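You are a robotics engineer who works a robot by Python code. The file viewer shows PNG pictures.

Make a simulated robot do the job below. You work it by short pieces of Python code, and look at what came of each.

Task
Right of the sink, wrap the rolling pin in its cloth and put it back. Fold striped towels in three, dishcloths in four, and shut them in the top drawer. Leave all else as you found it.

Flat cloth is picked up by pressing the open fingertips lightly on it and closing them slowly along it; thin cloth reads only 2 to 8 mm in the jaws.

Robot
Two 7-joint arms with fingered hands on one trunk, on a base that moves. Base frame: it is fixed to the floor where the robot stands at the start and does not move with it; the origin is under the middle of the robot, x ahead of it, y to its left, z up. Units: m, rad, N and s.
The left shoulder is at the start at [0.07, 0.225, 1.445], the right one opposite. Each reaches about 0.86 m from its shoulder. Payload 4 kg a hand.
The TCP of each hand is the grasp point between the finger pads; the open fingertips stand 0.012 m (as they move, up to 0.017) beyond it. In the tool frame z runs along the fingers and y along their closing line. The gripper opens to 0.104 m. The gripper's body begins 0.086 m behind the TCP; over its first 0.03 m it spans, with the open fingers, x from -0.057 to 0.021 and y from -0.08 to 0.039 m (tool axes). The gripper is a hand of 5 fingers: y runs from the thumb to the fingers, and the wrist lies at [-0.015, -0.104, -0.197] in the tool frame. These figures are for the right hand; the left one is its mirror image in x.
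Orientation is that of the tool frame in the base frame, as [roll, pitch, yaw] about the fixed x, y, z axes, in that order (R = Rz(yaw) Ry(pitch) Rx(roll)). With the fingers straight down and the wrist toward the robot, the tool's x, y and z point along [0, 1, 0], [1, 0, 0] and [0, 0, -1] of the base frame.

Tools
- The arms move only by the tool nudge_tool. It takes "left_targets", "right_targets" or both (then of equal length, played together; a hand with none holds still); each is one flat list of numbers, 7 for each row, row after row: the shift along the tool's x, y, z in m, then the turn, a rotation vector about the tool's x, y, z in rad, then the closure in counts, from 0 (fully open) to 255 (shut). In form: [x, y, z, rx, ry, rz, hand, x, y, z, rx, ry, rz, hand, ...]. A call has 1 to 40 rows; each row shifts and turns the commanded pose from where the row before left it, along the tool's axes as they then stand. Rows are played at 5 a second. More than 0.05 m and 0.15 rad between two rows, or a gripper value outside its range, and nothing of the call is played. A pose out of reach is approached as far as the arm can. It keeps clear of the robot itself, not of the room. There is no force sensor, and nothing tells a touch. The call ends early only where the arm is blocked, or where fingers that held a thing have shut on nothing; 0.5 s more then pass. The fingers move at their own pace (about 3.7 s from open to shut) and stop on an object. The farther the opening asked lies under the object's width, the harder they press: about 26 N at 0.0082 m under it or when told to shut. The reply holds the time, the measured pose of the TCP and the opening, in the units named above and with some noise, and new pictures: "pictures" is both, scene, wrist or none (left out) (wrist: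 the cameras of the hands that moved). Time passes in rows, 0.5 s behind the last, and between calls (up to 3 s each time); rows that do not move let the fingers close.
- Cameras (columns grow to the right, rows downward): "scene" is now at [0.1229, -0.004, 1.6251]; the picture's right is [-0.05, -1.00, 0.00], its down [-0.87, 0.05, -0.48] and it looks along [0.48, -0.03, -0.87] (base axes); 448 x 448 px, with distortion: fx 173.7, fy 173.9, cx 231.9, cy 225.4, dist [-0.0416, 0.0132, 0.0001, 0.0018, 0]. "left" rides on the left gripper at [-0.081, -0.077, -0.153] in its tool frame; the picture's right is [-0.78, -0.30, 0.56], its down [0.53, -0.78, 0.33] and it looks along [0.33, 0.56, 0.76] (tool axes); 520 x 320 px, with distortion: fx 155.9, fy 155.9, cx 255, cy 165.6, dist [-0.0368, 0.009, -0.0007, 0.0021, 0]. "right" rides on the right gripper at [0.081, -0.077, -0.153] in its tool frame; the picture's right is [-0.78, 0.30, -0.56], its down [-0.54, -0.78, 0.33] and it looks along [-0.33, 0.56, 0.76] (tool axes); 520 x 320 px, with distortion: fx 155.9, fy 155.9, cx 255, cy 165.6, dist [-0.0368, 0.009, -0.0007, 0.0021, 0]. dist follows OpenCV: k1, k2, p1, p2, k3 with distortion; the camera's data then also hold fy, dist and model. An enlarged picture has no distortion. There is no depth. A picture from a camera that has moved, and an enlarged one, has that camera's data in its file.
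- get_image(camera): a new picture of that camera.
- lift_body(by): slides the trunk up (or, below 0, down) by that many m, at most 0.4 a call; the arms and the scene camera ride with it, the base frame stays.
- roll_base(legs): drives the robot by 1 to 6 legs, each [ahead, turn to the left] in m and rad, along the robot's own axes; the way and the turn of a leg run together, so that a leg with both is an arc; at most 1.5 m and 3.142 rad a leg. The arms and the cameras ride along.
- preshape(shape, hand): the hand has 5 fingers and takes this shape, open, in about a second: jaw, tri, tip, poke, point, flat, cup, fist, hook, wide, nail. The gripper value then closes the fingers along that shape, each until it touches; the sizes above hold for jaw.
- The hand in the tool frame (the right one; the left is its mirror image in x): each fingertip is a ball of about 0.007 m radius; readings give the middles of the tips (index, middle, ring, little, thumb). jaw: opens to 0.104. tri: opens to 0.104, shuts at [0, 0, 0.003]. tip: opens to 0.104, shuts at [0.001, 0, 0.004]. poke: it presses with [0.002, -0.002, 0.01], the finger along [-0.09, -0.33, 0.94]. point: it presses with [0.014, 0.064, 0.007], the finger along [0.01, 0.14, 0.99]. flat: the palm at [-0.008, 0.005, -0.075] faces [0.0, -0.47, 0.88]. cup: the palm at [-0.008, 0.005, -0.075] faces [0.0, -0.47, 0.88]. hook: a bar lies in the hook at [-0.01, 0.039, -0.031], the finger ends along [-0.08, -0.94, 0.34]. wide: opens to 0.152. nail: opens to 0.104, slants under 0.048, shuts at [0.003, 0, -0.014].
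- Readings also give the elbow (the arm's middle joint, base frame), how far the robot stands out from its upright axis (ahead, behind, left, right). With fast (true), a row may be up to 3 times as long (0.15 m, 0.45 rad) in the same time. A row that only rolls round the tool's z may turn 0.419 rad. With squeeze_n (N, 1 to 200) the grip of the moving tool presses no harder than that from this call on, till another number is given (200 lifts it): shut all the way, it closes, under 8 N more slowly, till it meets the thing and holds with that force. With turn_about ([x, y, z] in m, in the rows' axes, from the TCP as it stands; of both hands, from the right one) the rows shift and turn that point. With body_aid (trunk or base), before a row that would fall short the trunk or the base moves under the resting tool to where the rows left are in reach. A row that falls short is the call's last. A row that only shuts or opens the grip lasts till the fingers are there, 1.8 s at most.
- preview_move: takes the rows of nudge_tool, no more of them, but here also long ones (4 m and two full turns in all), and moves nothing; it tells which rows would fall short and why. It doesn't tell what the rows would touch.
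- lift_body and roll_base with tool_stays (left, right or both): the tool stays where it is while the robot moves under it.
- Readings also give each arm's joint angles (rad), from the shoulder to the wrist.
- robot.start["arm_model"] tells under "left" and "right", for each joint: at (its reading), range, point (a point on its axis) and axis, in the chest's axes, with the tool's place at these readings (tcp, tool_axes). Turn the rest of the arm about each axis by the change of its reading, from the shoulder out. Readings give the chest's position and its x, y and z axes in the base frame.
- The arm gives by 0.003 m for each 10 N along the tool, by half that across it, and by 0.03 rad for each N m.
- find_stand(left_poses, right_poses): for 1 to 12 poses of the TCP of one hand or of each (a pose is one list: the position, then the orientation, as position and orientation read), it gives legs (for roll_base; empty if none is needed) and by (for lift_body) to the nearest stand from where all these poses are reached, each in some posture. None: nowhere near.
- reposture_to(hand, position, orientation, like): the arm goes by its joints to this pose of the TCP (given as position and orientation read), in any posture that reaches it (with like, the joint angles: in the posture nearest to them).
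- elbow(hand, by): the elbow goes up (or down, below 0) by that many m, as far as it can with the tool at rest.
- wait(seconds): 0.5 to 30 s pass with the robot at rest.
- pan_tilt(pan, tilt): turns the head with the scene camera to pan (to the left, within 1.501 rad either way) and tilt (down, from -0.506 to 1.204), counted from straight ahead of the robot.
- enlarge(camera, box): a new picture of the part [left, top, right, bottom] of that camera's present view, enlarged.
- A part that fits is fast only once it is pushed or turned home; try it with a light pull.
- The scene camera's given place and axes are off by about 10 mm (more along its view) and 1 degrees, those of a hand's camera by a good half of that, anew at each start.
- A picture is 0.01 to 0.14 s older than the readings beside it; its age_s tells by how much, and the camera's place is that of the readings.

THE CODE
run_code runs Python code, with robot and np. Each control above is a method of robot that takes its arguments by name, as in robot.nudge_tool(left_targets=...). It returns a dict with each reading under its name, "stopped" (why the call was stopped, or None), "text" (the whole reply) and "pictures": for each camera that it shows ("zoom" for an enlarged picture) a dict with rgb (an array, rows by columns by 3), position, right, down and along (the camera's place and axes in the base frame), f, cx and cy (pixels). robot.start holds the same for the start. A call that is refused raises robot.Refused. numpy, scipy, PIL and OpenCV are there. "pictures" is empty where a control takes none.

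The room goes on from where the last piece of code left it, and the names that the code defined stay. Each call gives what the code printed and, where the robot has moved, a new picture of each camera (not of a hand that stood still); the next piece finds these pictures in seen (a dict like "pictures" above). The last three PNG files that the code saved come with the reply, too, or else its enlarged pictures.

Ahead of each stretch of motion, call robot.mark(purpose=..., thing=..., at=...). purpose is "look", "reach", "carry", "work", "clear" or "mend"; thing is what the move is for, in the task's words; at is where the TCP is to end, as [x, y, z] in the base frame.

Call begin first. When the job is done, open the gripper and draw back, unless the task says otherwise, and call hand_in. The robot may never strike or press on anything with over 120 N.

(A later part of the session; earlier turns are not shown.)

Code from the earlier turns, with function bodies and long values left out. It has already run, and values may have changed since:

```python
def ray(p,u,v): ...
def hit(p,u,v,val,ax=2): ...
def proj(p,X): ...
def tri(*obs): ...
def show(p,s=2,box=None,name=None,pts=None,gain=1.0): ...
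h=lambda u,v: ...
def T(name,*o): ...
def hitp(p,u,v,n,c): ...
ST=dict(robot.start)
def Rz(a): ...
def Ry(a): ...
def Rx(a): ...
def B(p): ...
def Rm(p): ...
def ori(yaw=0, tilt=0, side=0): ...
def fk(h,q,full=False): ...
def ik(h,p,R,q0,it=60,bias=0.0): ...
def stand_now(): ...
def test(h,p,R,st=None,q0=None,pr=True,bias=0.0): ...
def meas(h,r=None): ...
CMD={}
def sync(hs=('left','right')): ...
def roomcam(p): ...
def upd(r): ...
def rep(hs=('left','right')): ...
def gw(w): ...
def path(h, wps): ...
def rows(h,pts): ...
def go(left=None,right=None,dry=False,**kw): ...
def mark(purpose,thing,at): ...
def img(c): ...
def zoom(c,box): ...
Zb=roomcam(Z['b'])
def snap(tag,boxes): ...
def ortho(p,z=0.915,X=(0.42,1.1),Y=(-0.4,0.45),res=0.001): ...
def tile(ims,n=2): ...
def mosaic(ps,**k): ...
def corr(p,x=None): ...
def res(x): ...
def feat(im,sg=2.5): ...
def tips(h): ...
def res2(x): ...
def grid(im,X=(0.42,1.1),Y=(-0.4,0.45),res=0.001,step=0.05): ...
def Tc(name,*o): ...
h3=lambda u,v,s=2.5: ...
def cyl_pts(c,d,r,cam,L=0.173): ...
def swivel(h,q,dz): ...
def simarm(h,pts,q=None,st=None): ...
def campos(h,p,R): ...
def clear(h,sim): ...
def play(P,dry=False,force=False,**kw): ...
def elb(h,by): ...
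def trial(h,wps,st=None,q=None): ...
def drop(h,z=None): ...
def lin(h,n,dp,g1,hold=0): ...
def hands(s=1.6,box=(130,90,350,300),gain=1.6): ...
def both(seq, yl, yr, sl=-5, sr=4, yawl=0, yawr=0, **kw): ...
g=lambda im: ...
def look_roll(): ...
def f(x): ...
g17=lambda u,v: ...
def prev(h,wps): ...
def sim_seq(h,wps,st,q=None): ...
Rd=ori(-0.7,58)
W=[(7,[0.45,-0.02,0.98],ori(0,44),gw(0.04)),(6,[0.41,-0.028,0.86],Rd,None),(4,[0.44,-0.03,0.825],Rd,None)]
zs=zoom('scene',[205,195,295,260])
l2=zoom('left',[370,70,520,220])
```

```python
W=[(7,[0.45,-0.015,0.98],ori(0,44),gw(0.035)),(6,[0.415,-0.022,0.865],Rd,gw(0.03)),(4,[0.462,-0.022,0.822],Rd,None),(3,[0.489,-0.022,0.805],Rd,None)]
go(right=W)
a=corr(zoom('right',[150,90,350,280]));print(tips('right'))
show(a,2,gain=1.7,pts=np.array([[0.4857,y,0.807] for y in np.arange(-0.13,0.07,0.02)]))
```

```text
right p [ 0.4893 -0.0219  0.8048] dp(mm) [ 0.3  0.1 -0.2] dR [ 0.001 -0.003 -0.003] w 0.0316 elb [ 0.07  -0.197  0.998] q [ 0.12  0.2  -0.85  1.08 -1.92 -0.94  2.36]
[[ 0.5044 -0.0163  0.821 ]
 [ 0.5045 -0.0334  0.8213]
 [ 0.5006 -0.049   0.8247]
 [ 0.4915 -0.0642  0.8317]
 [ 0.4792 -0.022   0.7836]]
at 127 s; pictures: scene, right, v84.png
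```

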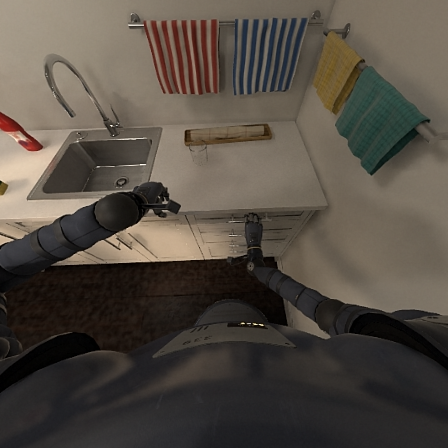

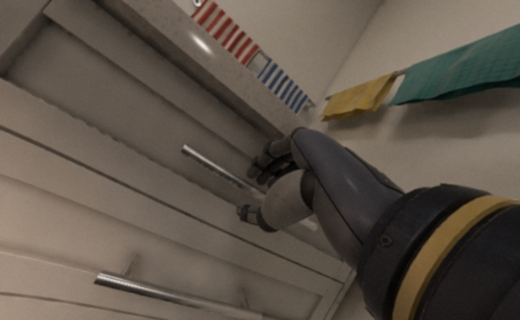

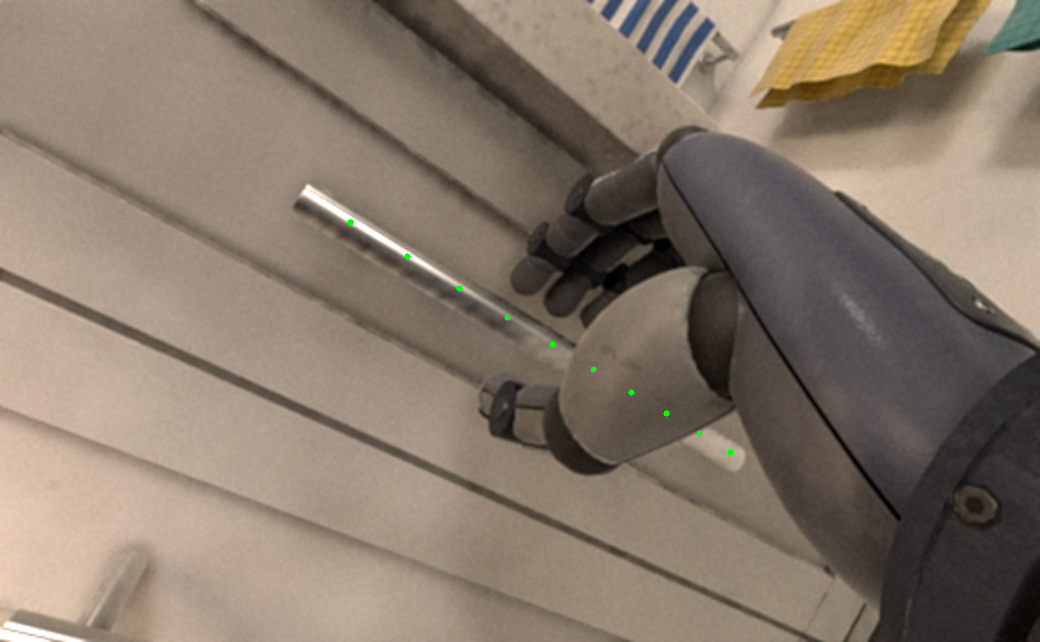

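```python
go(right=[(1,None,None,255)],squeeze_n=30)
mark('work','top drawer',[0.16,-0.018,0.805])
go(right=[(7,[0.39,-0.0208,0.805],None,None)])
print(ST['right_fingertips'])
zs=zoom('scene',[185,190,335,290]);show(zs,2,gain=1.5)
```

```text
right p [ 0.4911 -0.0236  0.8038] dp(mm) [ 2.1 -1.6 -1.2] dR [-0.011 -0.    -0.004] w 0.0022 elb [ 0.071 -0.197  0.998] q [ 0.13  0.2  -0.85  1.08 -1.92 -0.94  2.35]
right p [ 0.391  -0.0208  0.8031] dp(mm) [ 1.   0.  -1.9] dR [-0.011 -0.    -0.003] w 0.0028 elb [ 0.    -0.223  0.999] q [-0.09  0.29 -0.89  1.3  -1.94 -1.05  2.28]
[[0.0014, 0.0069, 0.0032], [-0.0109, 0.0073, 0.0041], [-0.0274, 0.0098, 0.0004], [-0.0448, 0.0061, -0.0111], [0.0003, -0.0085, 0.0015]]
at 131 s; pictures: scene, right, v85.png
```

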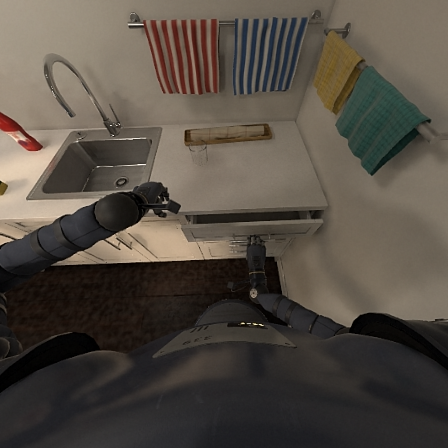

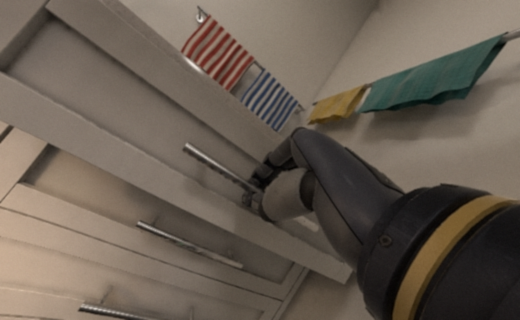

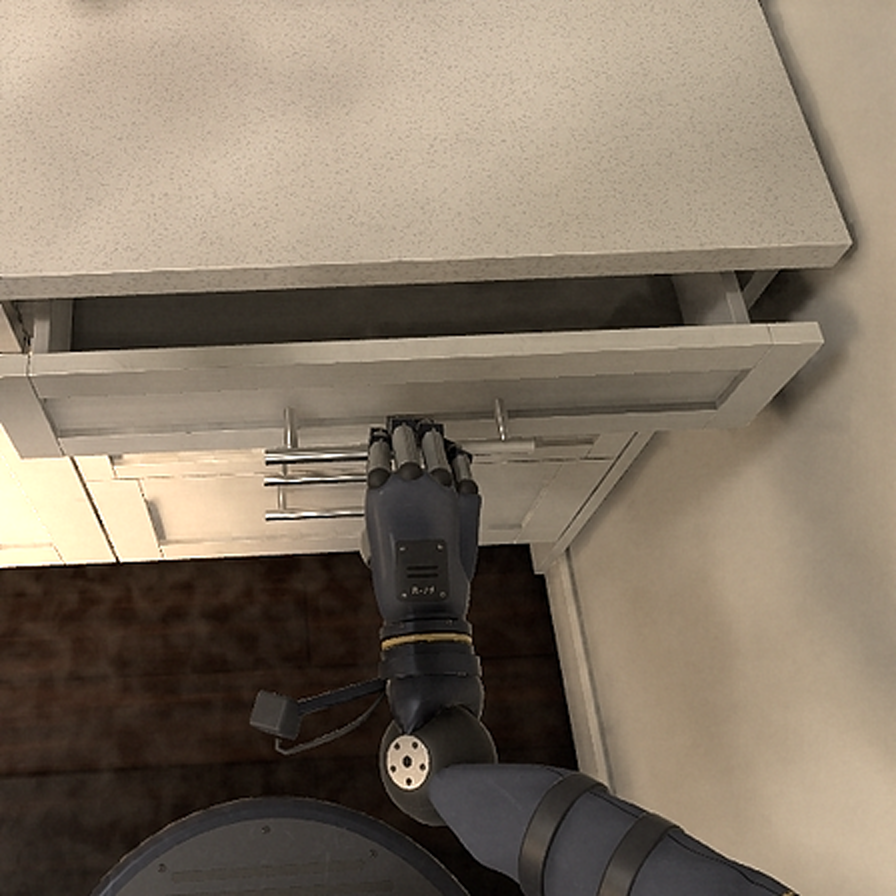

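```python
W=[(12,[0.17,-0.018,0.8045],None,None)]
go(right=W,dry=True);go(right=W)
zs=zoom('scene',[160,190,360,340]);show(zs,2,gain=1.5)
```

```text
right wall 0.057 rail 0.261 ikerr 0.000 end elbow [-0.1147 -0.2465  1.0346] q [-0.47  0.36 -1.04  1.39 -2.13 -1.41  2.3 ] min|q6| 1.05
right rows 12 step 0.027 turn 0.000
every row is in reach
right p [ 0.1718 -0.0188  0.8029] dp(mm) [ 1.8 -0.8 -1.6] dR [-0.011 -0.002 -0.003] w 0.0019 elb [-0.118 -0.244  1.034] q [-0.48  0.35 -1.02  1.38 -2.15 -1.4   2.3 ]
at 134 s; pictures: scene, right, v86.png
```

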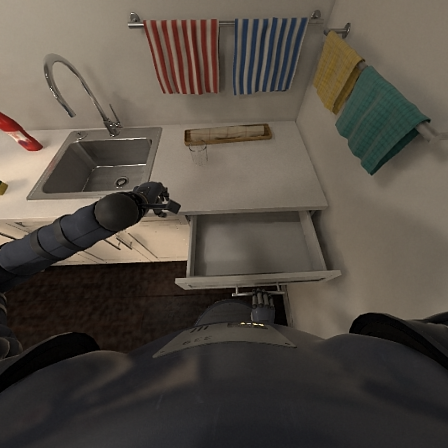

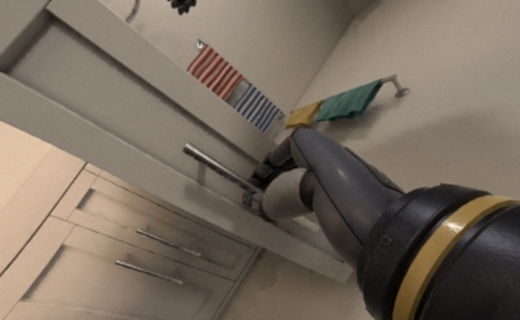

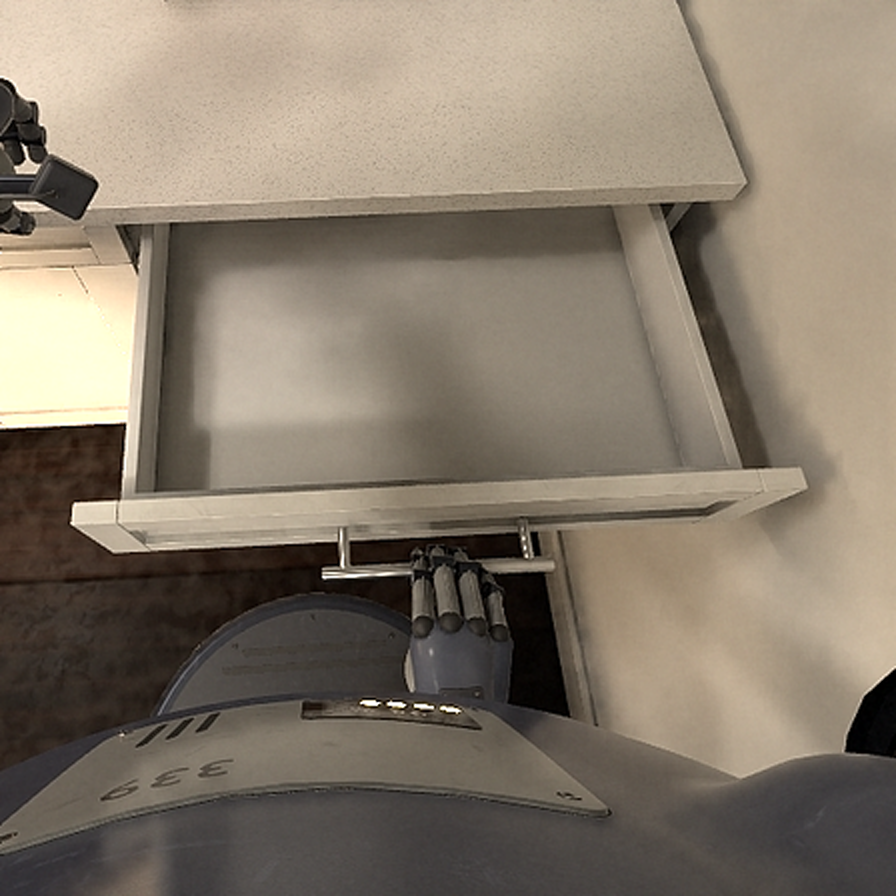

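```python
DR0=zs
mark('clear','top drawer',[0.142,-0.018,0.945])
go(right=[(5,[0.17,-0.018,0.8035],None,gw(0.03)),(1,None,None,None),(3,[0.142,-0.018,0.822],None,None)])
r=upd(robot.lift_body(by=0.125));sync();print(stand_now());rep()
DR1=zoom('scene',[170,200,330,320]);DRl=img('left')
WR=[(7,[0.33,-0.03,1.05],ori(0,50),None),(8,[0.56,-0.02,1.28],ori(-8,45,3),gw(0.042))]
WL=[(5,None,None,None),(10,[0.56,0.21,1.29],ori(-8,45,-3),gw(0.042))]
go(left=WL,right=WR,dry=True)
show(DR1,2,gain=1.5);show(DRl,2,gain=1.7)
```

```text
right p [ 0.1416 -0.0179  0.8215] dp(mm) [-0.4  0.1 -0.5] dR [-0.    -0.001 -0.002] w 0.0298 elb [-0.134 -0.254  1.046] q [-0.54  0.38 -1.04  1.45 -2.17 -1.43  2.28]
(np.float64(-0.05391135078738492), np.float64(0.07985528320831085), np.float64(0.004787077175005906), np.float64(1.4444000000000001))
left p [0.415  0.2701 1.1734] dp(mm) [0. 0. 0.] dR [0. 0. 0.] w 0.0378 elb [0.156 0.566 1.299] q [ 0.72  0.96 -1.    2.37  0.36 -1.45  1.19]
right p [ 0.1419 -0.0177  0.9463] dp(mm) [0. 0. 0.] dR [0. 0. 0.] w 0.0298 elb [-0.135 -0.253  1.172] q [-0.55  0.38 -1.03  1.45 -2.17 -1.43  2.28]
left wall 0.558 rail 0.482 ikerr 0.000 end elbow [0.2005 0.5253 1.2821] q [ 0.81  0.78 -0.97  2.11 -0.09 -1.    1.19] min|q6| 1.00
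right wall 0.022 rail 0.123 ikerr 0.000 end elbow [ 0.1673 -0.1811  1.1523] q [ 0.42  0.14 -0.55  2.05 -0.52 -1.18  0.71] min|q6| 0.80
cam gap 0.08859107091817539
left rows 15 step 0.029 turn 0.094
right rows 15 step 0.054 turn 0.027
every row is in reach
at 139 s; pictures: scene, right, left, v87.png, v88.png
```

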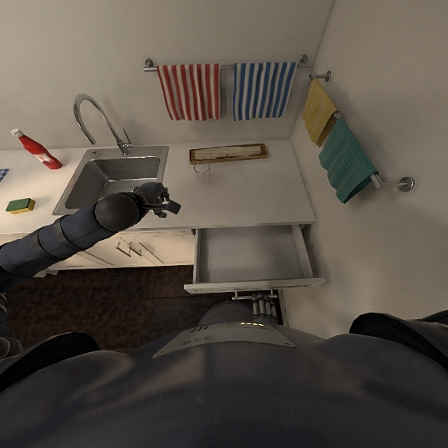

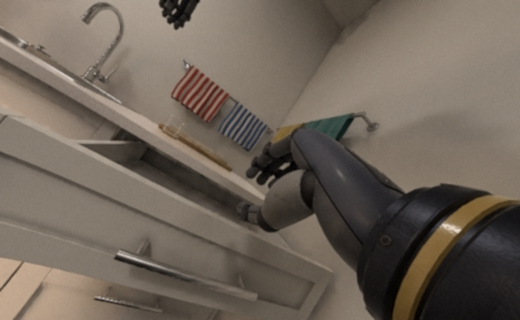

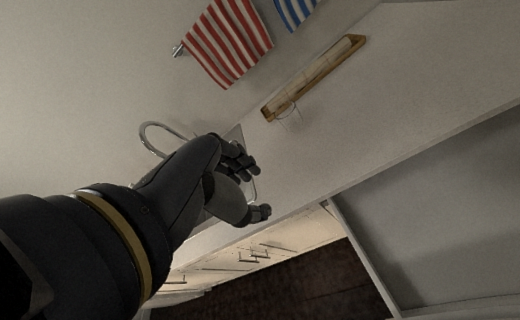

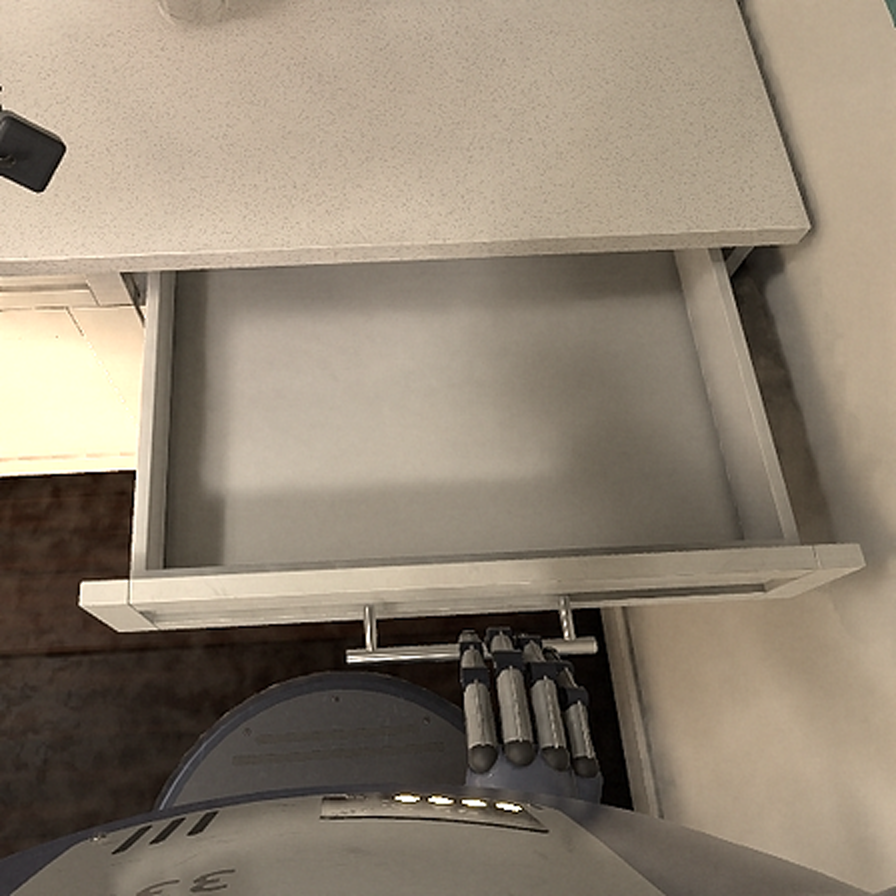

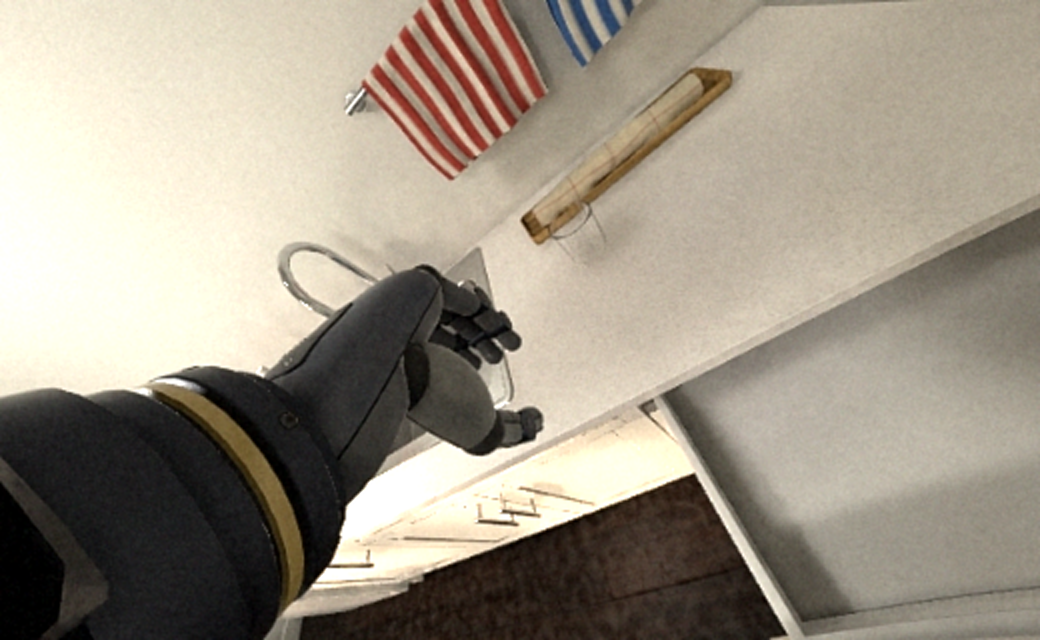

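```python
D1=corr(DR1);D0=corr(DR0);DL=corr(DRl)
for z in(0.83,0.84,0.85,0.86):
    print(z,hit(D1,*h(155,420),z),hit(DL,*h(731,512),z),hit(D1,*h(745,395),z),hit(D0,*h(689,340),z))
for y in(-0.255,-0.26,-0.265,-0.27): print(y,hit(D1,*h(709,396),y,1),hit(D0,*h(646,335),y,1))
for z in(0.755,0.765,0.775): print(z,hit(DL,*h(900,612),z),hit(DL,*h(1030,593),z))
Tc('front TL',(DR1,*h(81,582)),(DR0,*h(75,503)))
print(hit(D1,*h(400,570),0.872),hit(D1,*h(400,557),0.85))
```

```text
0.83 [0.3684 0.224  0.83  ] [0.3433 0.2229 0.83  ] [ 0.3626 -0.2946  0.83  ] [ 0.3588 -0.2964  0.83  ]
0.84 [0.3648 0.2221 0.84  ] [0.3425 0.2222 0.84  ] [ 0.3591 -0.29    0.84  ] [ 0.3547 -0.2909  0.84  ]
0.85 [0.3612 0.2202 0.85  ] [0.3416 0.2216 0.85  ] [ 0.3556 -0.2854  0.85  ] [ 0.3506 -0.2854  0.85  ]
0.86 [0.3576 0.2183 0.86  ] [0.3408 0.2209 0.86  ] [ 0.3521 -0.2808  0.86  ] [ 0.3465 -0.28    0.86  ]
-0.255 [ 0.357  -0.255   0.8483] [ 0.365  -0.255   0.8329]
-0.26 [ 0.3612 -0.26    0.8364] [ 0.3693 -0.26    0.8227]
-0.265 [ 0.3654 -0.265   0.8245] [ 0.3736 -0.265   0.8125]
-0.27 [ 0.3695 -0.27    0.8127] [ 0.3779 -0.27    0.8023]
0.755 [0.2306 0.14   0.755 ] [0.232  0.0492 0.755 ]
0.765 [0.2319 0.1408 0.765 ] [0.2332 0.0516 0.765 ]
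0.775 [0.2331 0.1417 0.775 ] [0.2344 0.0541 0.775 ]
front TL [0.2315 0.2713 0.8536] [0.0003, 0.0003]
[0.223  0.0242 0.872 ] [0.237 0.022 0.85 ]
at 139 s; pictures: none, as the robot has not moved
```

```python
mark('reach','red striped towel',[1.04,0.103,1.319])
WR=[(7,[0.33,-0.025,1.04],ori(0,50),None),(10,[0.555,-0.03,1.30],ori(-8,45,3),gw(0.042))]
WL=[(6,None,None,None),(11,[0.585,0.19,1.30],ori(-8,45,-3),gw(0.042))]
go(left=WL,right=WR)
r=upd(robot.roll_base(legs=[[0.26,0.15]]));sync();print(stand_now());rep()
RAILX=lambda y:1.0378+0.0144*y
def rail_pose(y,back=0.0,tilt=45,side=0,yaw=-0.8):
    R=ori(yaw,tilt,side);return np.array([RAILX(y),y,1.319])-back*R[:,2],R
pl_,Rl_=rail_pose(0.312,0.04,side=-3);pr_,Rr_=rail_pose(0.103,0.04,side=3)
WL=[(9,pl_,Rl_,None)];WR=[(9,pr_,Rr_,None)]
go(left=WL,right=WR,dry=True)
```

```text
left p [0.5846 0.1897 1.3016] dp(mm) [-0.4 -0.3  1.6] dR [-0.003 -0.003 -0.004] w 0.0397 elb [0.225 0.503 1.283] q [ 0.88  0.69 -0.98  2.02 -0.06 -1.    1.15]
right p [ 0.5554 -0.0295  1.2996] dp(mm) [ 0.4  0.5 -0.4] dR [ 0.002 -0.002  0.003] w 0.0406 elb [ 0.184 -0.206  1.165] q [ 0.49  0.22 -0.58  2.1  -0.45 -1.26  0.74]
(np.float64(0.20483572960494395), np.float64(0.09983398157546514), np.float64(0.15400200030398475), np.float64(1.4439000000000002))
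left p [0.8205 0.3036 1.3018] dp(mm) [0. 0. 0.] dR [0. 0. 0.] w 0.0397 elb [0.418 0.559 1.283] q [ 0.88  0.69 -0.98  2.01 -0.06 -1.    1.15]
right p [0.8239 0.0822 1.3   ] dp(mm) [0. 0. 0.] dR [0. 0. 0.] w 0.0406 elb [ 0.483 -0.146  1.165] q [ 0.49  0.22 -0.58  2.1  -0.45 -1.26  0.74]
left wall 0.637 rail 0.567 ikerr 0.000 end elbow [0.5254 0.4725 1.3549] q [ 1.25  0.34 -1.06  1.12  0.2  -0.56  0.94] min|q6| 0.56
right wall 0.160 rail 0.084 ikerr 0.000 end elbow [ 0.5846 -0.0907  1.2636] q [ 0.94  0.09 -0.51  1.34 -0.33 -0.95  0.76] min|q6| 0.95
cam gap 0.0674454042507974
left rows 9 step 0.033 turn 0.003
right rows 9 step 0.032 turn 0.004
every row is in reach
at 145 s; pictures: scene, right, left
```

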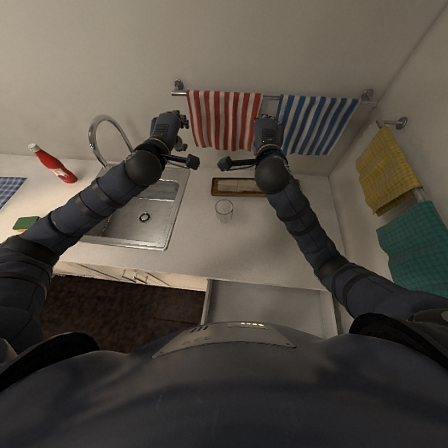

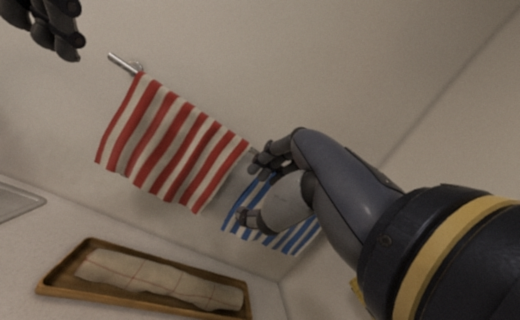

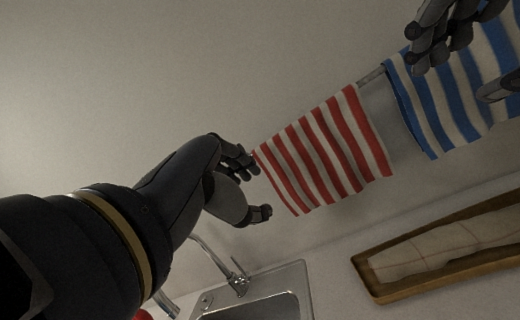

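```python
go(left=WL,right=WR)
def railpics(y0,y1,box=(170,80,340,270)):
    a=corr(zoom('right',box));b=corr(zoom('left',[520-box[2],box[1],520-box[0],box[3]]))
    P_=np.array([[RAILX(y),y,1.319] for y in np.arange(y0,y1,0.02)])
    show(b,1.8,gain=1.7,pts=P_);show(a,1.8,gain=1.5,pts=P_);return b,a
railpics(0.0,0.41);
```

```text
left p [1.0136 0.3145 1.3471] dp(mm) [-0.4 -0.  -0.1] dR [-0.002 -0.     0.001] w 0.0397 elb [0.525 0.472 1.354] q [ 1.25  0.34 -1.05  1.13  0.2  -0.56  0.93]
right p [1.0114 0.1021 1.3473] dp(mm) [0.4 0.8 0.1] dR [0.001 0.001 0.003] w 0.0406 elb [ 0.597 -0.12   1.284] q [ 1.01  0.2  -0.68  1.34 -0.26 -0.99  0.91]
at 148 s; pictures: scene, right, left, v89.png, v90.png
```

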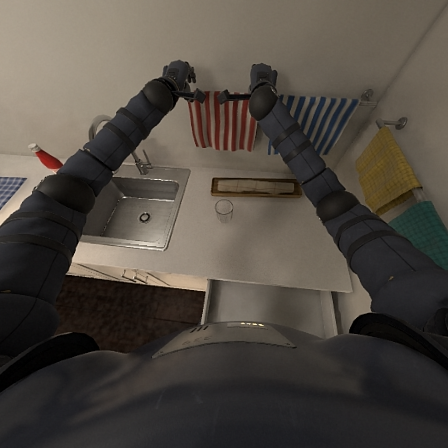

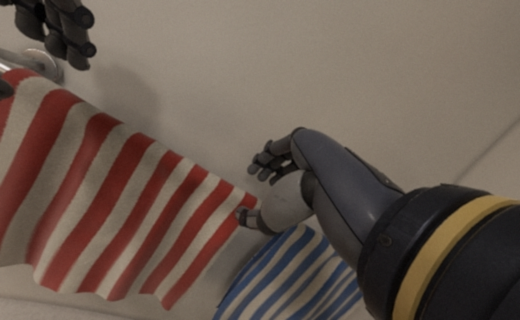

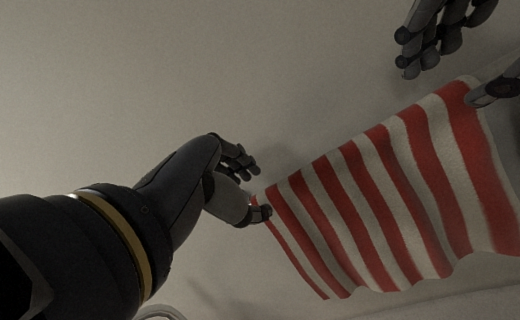

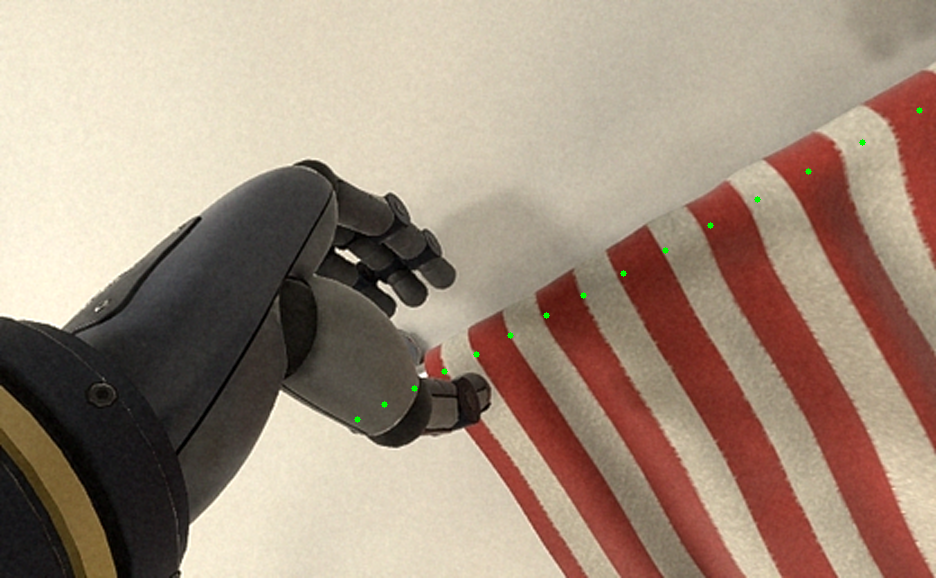

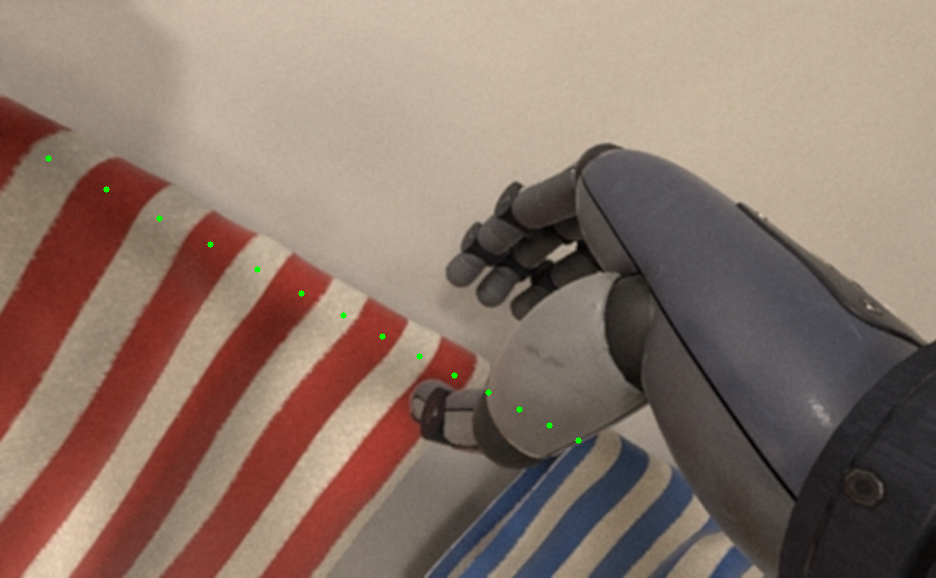

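```python
def two(f): return {h_:f(h_) for h_ in('left','right')}
pl_,Rl_=rail_pose(0.312,0.0,side=-3);pr_,Rr_=rail_pose(0.103,0.0,side=3)
go(left=[(4,pl_,Rl_,None)],right=[(4,pr_,Rr_,None)])
play(two(lambda h_:lin(h_,6,[0,0,0],gw(0.016),1)),squeeze_n=6)
play(two(lambda h_:lin(h_,1,[0,0,0],255,1)))
print(ST['left_fingertips'],ST['right_fingertips'])
mark('work','red striped towel',[0.985,0.103,1.277])
play(two(lambda h_:lin(h_,12,-0.024*CMD[h_][1][:,2],255,2)))
print(ST['left_fingertips'],ST['right_fingertips'])
railpics(0.0,0.41);
```

```text
left p [1.0422 0.3114 1.3189] dp(mm) [-0.1 -0.6 -0.1] dR [-0.002 -0.     0.001] w 0.0397 elb [0.538 0.442 1.352] q [ 1.25  0.24 -1.04  0.9   0.16 -0.43  0.93]
right p [1.0391 0.1033 1.3186] dp(mm) [-0.2  0.3 -0.4] dR [0.001 0.001 0.003] w 0.0406 elb [ 0.599 -0.107  1.286] q [ 1.02  0.16 -0.68  1.17 -0.31 -0.86  0.96]
left p [1.0419 0.3119 1.3182] dp(mm) [-0.4 -0.1 -0.8] dR [-0.003  0.002  0.001] w 0.0205 elb [0.538 0.442 1.352] q [ 1.25  0.24 -1.04  0.9   0.16 -0.43  0.93]
right p [1.039  0.1037 1.3193] dp(mm) [-0.3  0.7  0.3] dR [-0.    -0.001  0.003] w 0.017 elb [ 0.599 -0.108  1.287] q [ 1.02  0.16 -0.68  1.17 -0.31 -0.86  0.96]
left p [1.0419 0.3119 1.3183] dp(mm) [-0.4 -0.1 -0.7] dR [-0.002 -0.     0.001] w 0.0201 elb [0.538 0.442 1.352] q [ 1.25  0.24 -1.04  0.9   0.16 -0.43  0.93]
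right p [1.0389 0.1037 1.3194] dp(mm) [-0.4  0.7  0.4] dR [-0.    -0.001  0.003] w 0.0158 elb [ 0.599 -0.108  1.287] q [ 1.02  0.16 -0.68  1.18 -0.31 -0.86  0.96]
[[-0.006, 0.0145, 0.0034], [0.0116, 0.0171, 0.0026], [0.0286, 0.0151, 0.0011], [0.0417, 0.0144, -0.0115], [0.0004, -0.0151, 0.0018]] [[0.006, 0.0156, 0.0039], [-0.0108, 0.0174, 0.0044], [-0.0281, 0.0177, 0.0007], [-0.0437, 0.0122, -0.0122], [-0.0001, -0.0153, 0.0031]]
left p [1.0259 0.3139 1.3351] dp(mm) [ 0.5  0.5 -0.8] dR [-0.002 -0.     0.001] w 0.0121 elb [0.53  0.46  1.351] q [ 1.24  0.3  -1.03  1.04  0.18 -0.51  0.92]
right p [1.0225 0.1029 1.3357] dp(mm) [ 0.2  0.9 -0.2] dR [0.001 0.002 0.003] w 0.0093 elb [ 0.597 -0.114  1.283] q [ 1.01  0.18 -0.67  1.28 -0.28 -0.94  0.92]
[[-0.0057, 0.0098, 0.003], [0.0111, 0.0139, 0.003], [0.0276, 0.0099, 0.0012], [0.0439, 0.012, -0.0124], [-0.0006, -0.005, 0.0011]] [[0.0061, 0.0098, 0.0035], [-0.0109, 0.012, 0.0027], [-0.0279, 0.0149, 0.0002], [-0.0431, 0.0093, -0.012], [0.0013, -0.007, 0.0004]]
at 157 s; pictures: scene, right, left, v91.png, v92.png
```

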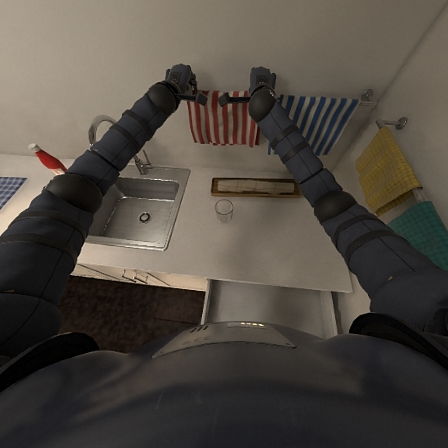

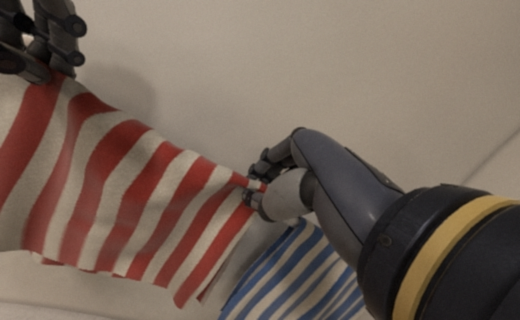

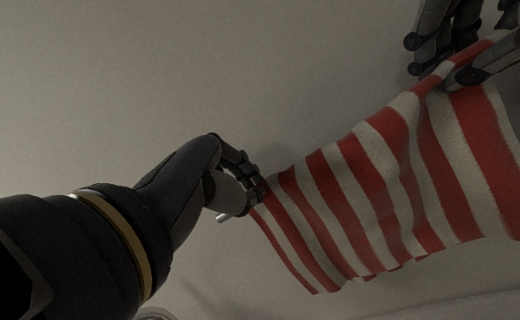

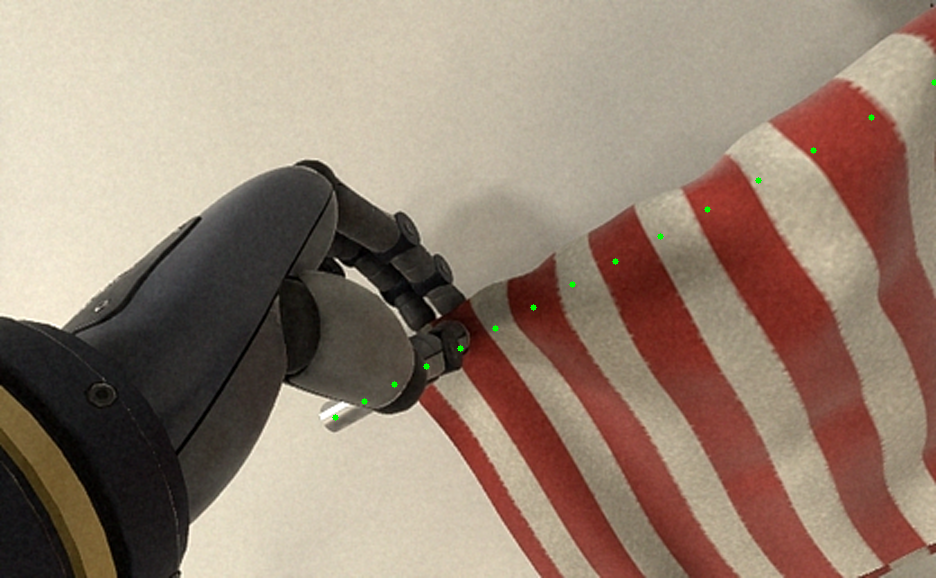

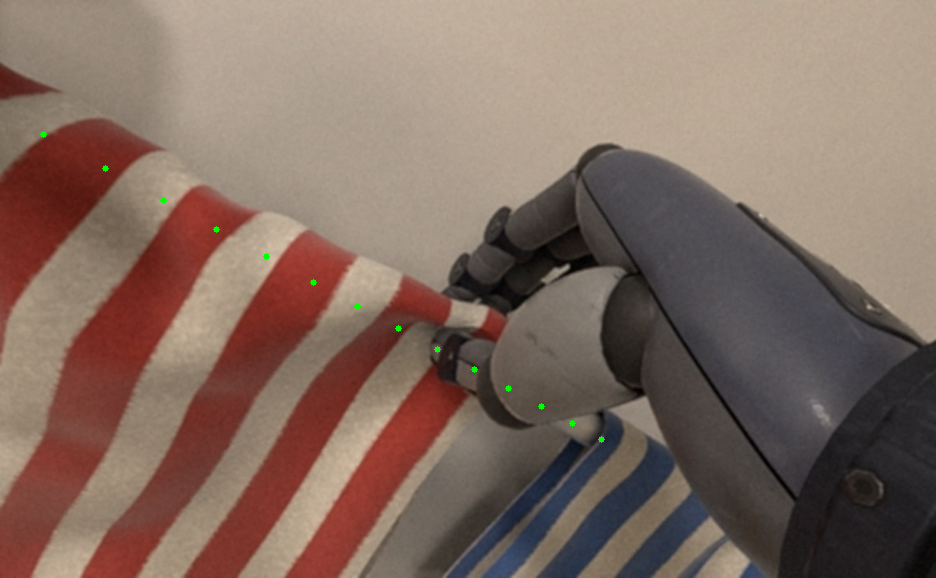

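```python
def shift_wps(y,side,d=0.064,phi=38):
    X=RAILX(y);f=np.radians(phi)
    return [(4,[X-0.04,y,1.322],ori(-0.8,50,side),None),(5,[X-d*np.cos(f)-0.002,y,1.319-d*np.sin(f)+0.002],ori(-0.8,55,side),None)]
go(left=shift_wps(0.312,-3),right=shift_wps(0.103,3))
a=img('right');b=img('left');zs=zoom('scene',[170,70,290,190])
print(ST['left_width'],ST['right_width'])
show(np.hstack([b['rgb'],a['rgb']]),1.7,gain=1.6);show(zs,2,gain=1.4)
```

```text
left p [0.9903 0.3123 1.281 ] dp(mm) [ 0.5  0.3 -0.6] dR [0.004 0.002 0.002] w 0.0115 elb [0.485 0.456 1.261] q [ 0.92  0.3  -0.8   1.22 -0.4  -0.41  1.17]
right p [0.9876 0.1037 1.2814] dp(mm) [ 0.8  0.7 -0.2] dR [0.005 0.003 0.003] w 0.0093 elb [ 0.555 -0.13   1.225] q [ 0.78  0.21 -0.7   1.4  -0.66 -0.83  1.19]
0.0115 0.0093
at 161 s; pictures: scene, right, left, v93.png, v94.png
```

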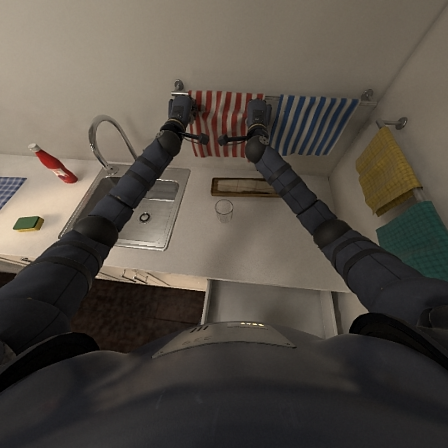

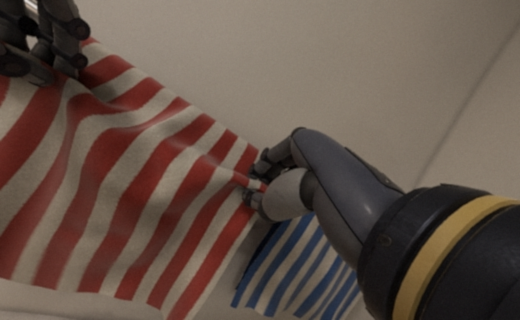

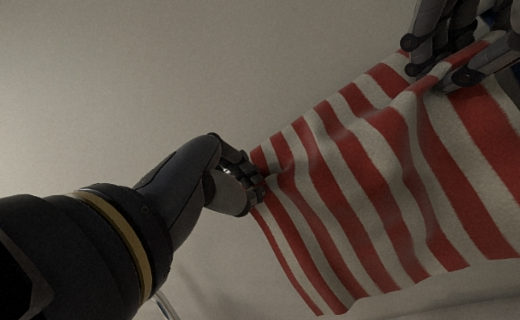

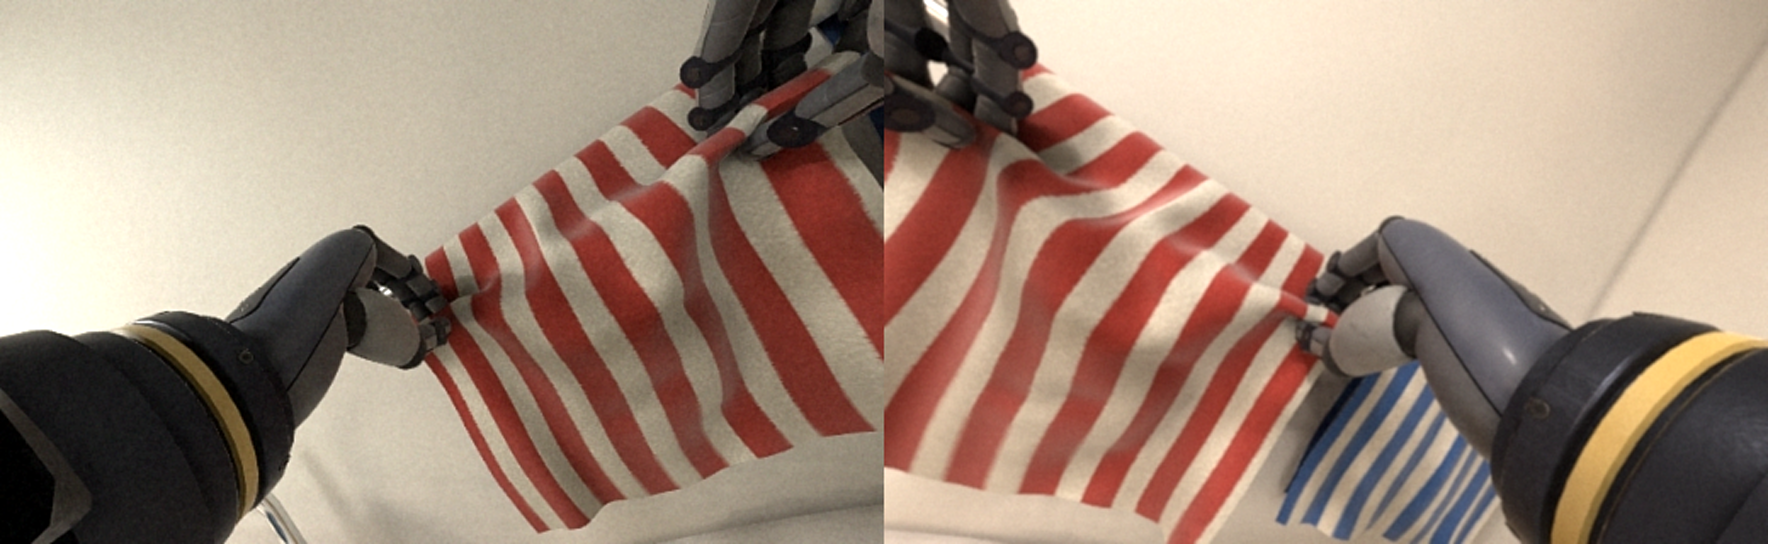

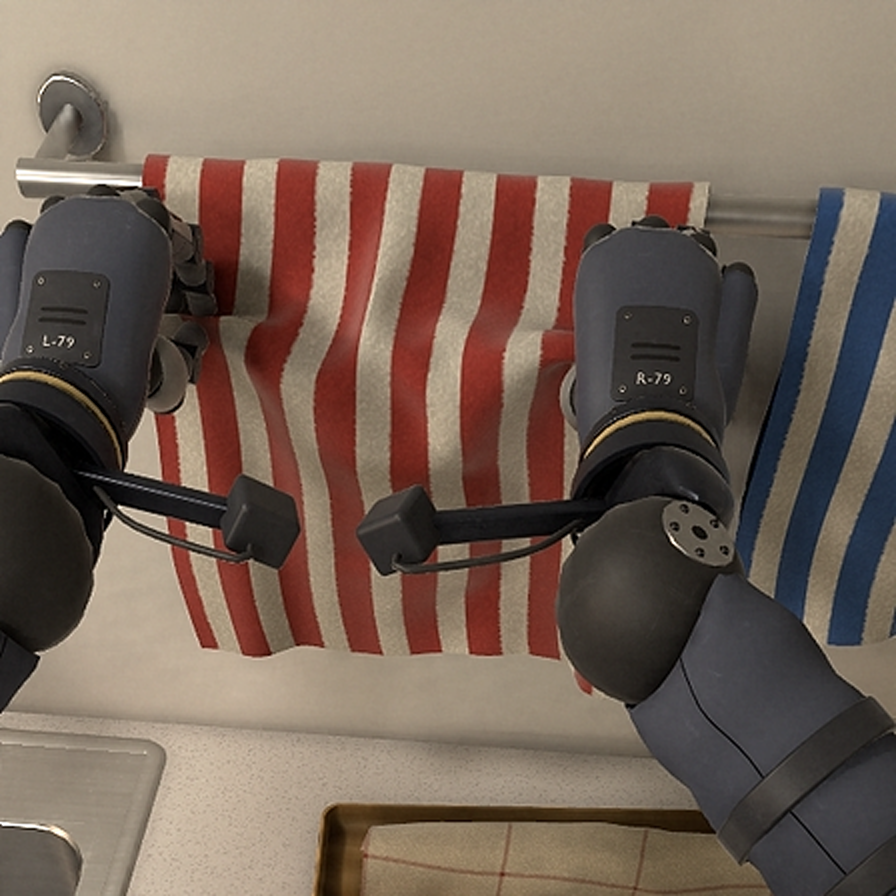

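```python
mark('reach','red striped towel',[1.04,0.103,1.319])
def re_wps(y,side):
    p,R=rail_pose(y,0.04,side=side)
    return [(3,None,None,gw(0.016)),(3,[RAILX(y)-0.072,y,1.298],ori(-0.8,48,side),gw(0.032)),(5,p,R,gw(0.042))]
go(left=re_wps(0.312,-3),right=re_wps(0.103,3))
```

```text
left p [1.0146 0.3151 1.3467] dp(mm) [ 0.5  0.6 -0.5] dR [-0.004  0.004  0.   ] w 0.0415 elb [0.525 0.472 1.354] q [ 1.25  0.34 -1.04  1.12  0.21 -0.56  0.92]
right p [1.0112 0.1016 1.3474] dp(mm) [0.2 0.3 0.2] dR [-0.001 -0.001  0.002] w 0.0412 elb [ 0.596 -0.118  1.282] q [ 1.    0.19 -0.67  1.34 -0.26 -0.99  0.9 ]
at 165 s; pictures: scene, right, left
```

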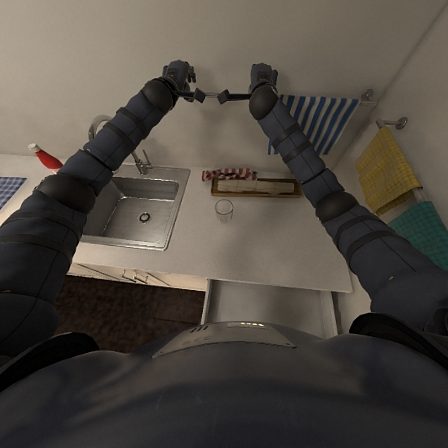

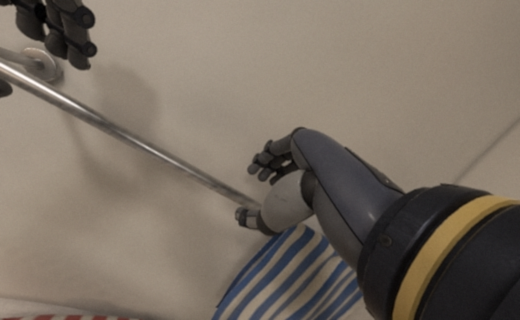

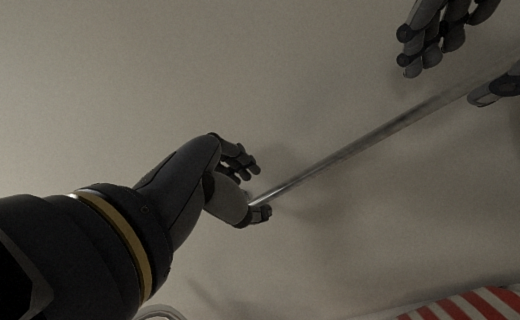

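```python
a=zoom('right',[0,130,260,320]);b=zoom('left',[260,130,520,320]);zs=zoom('scene',[175,80,285,190])
show(np.hstack([b['rgb'],a['rgb']]),1.7,gain=1.6);show(zs,2,gain=1.4)
```

```text
at 165 s; pictures: v95.png, v96.png
```

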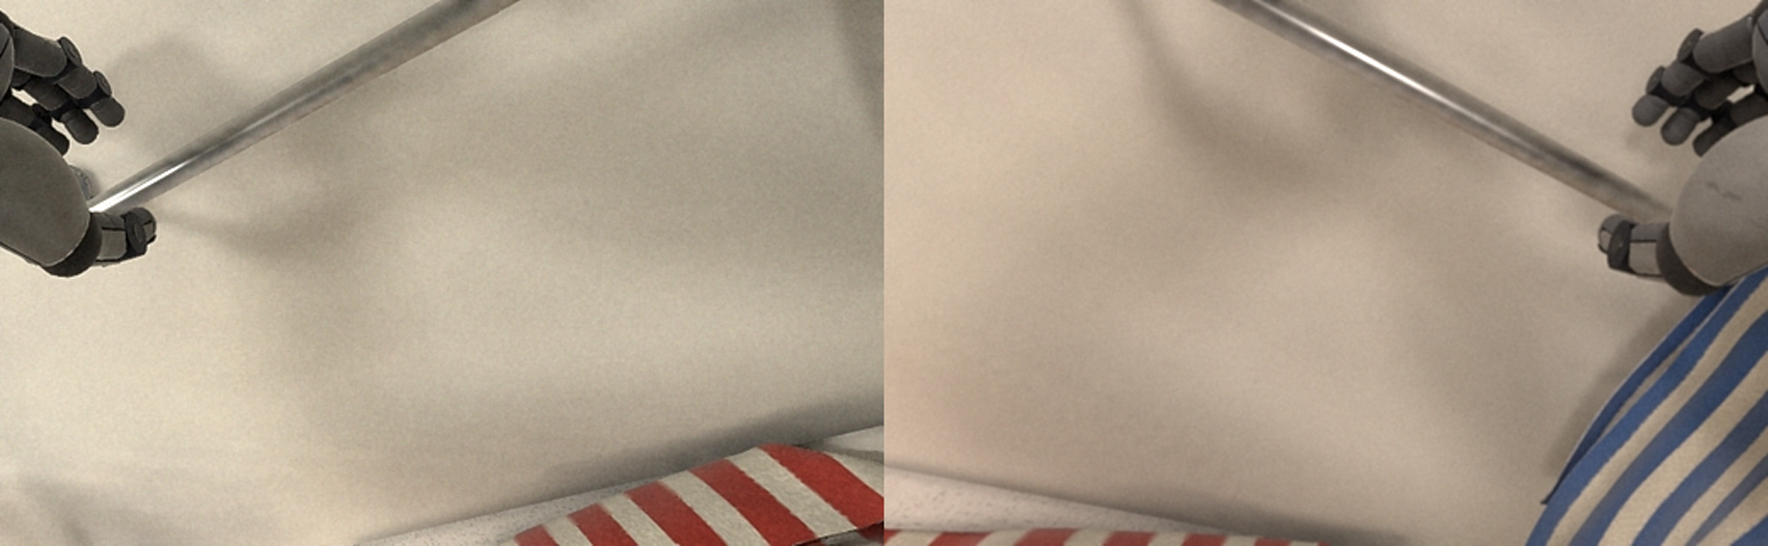

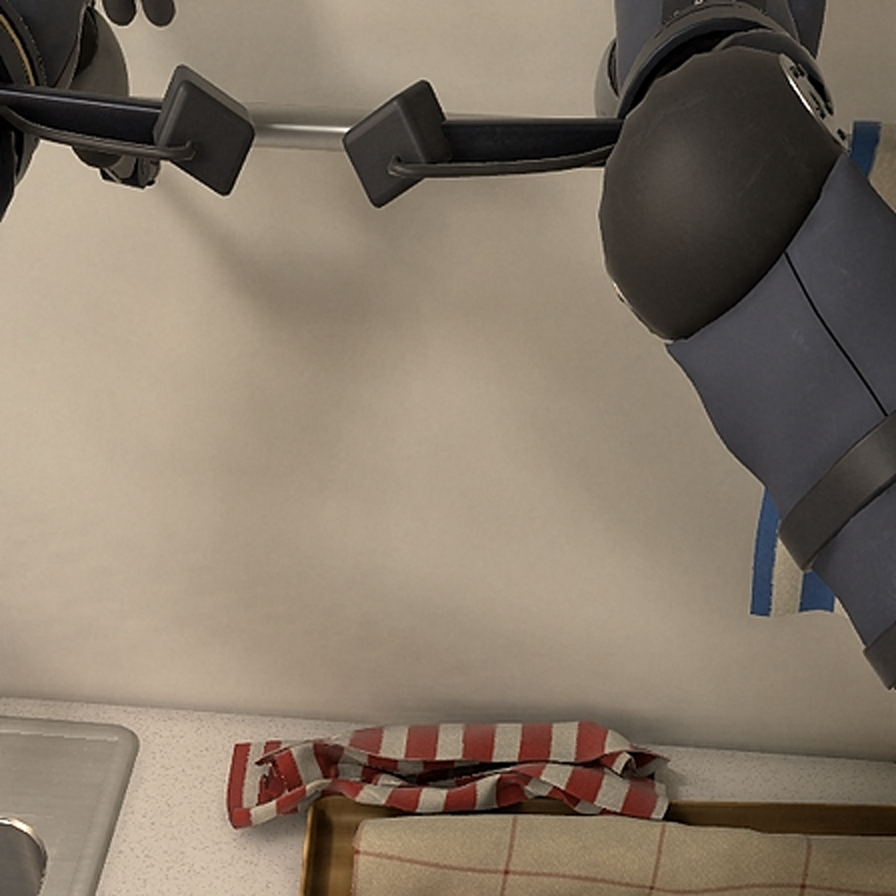

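```python
p1=zoom('scene',[198,155,238,195]);p2=zoom('scene',[224,155,264,195]);p3=zoom('scene',[198,145,264,211])
show(np.hstack([p1['rgb'],p2['rgb']]),2,gain=1.6)
k=dict(z=0.93,X=(0.9,1.14),Y=(0.02,0.40),res=0.0004)
show(grid(ortho(corr(p3),**k),X=k['X'],Y=k['Y'],res=k['res']),1.3)
```

```text
at 165 s; pictures: v97.png, v98.png
```

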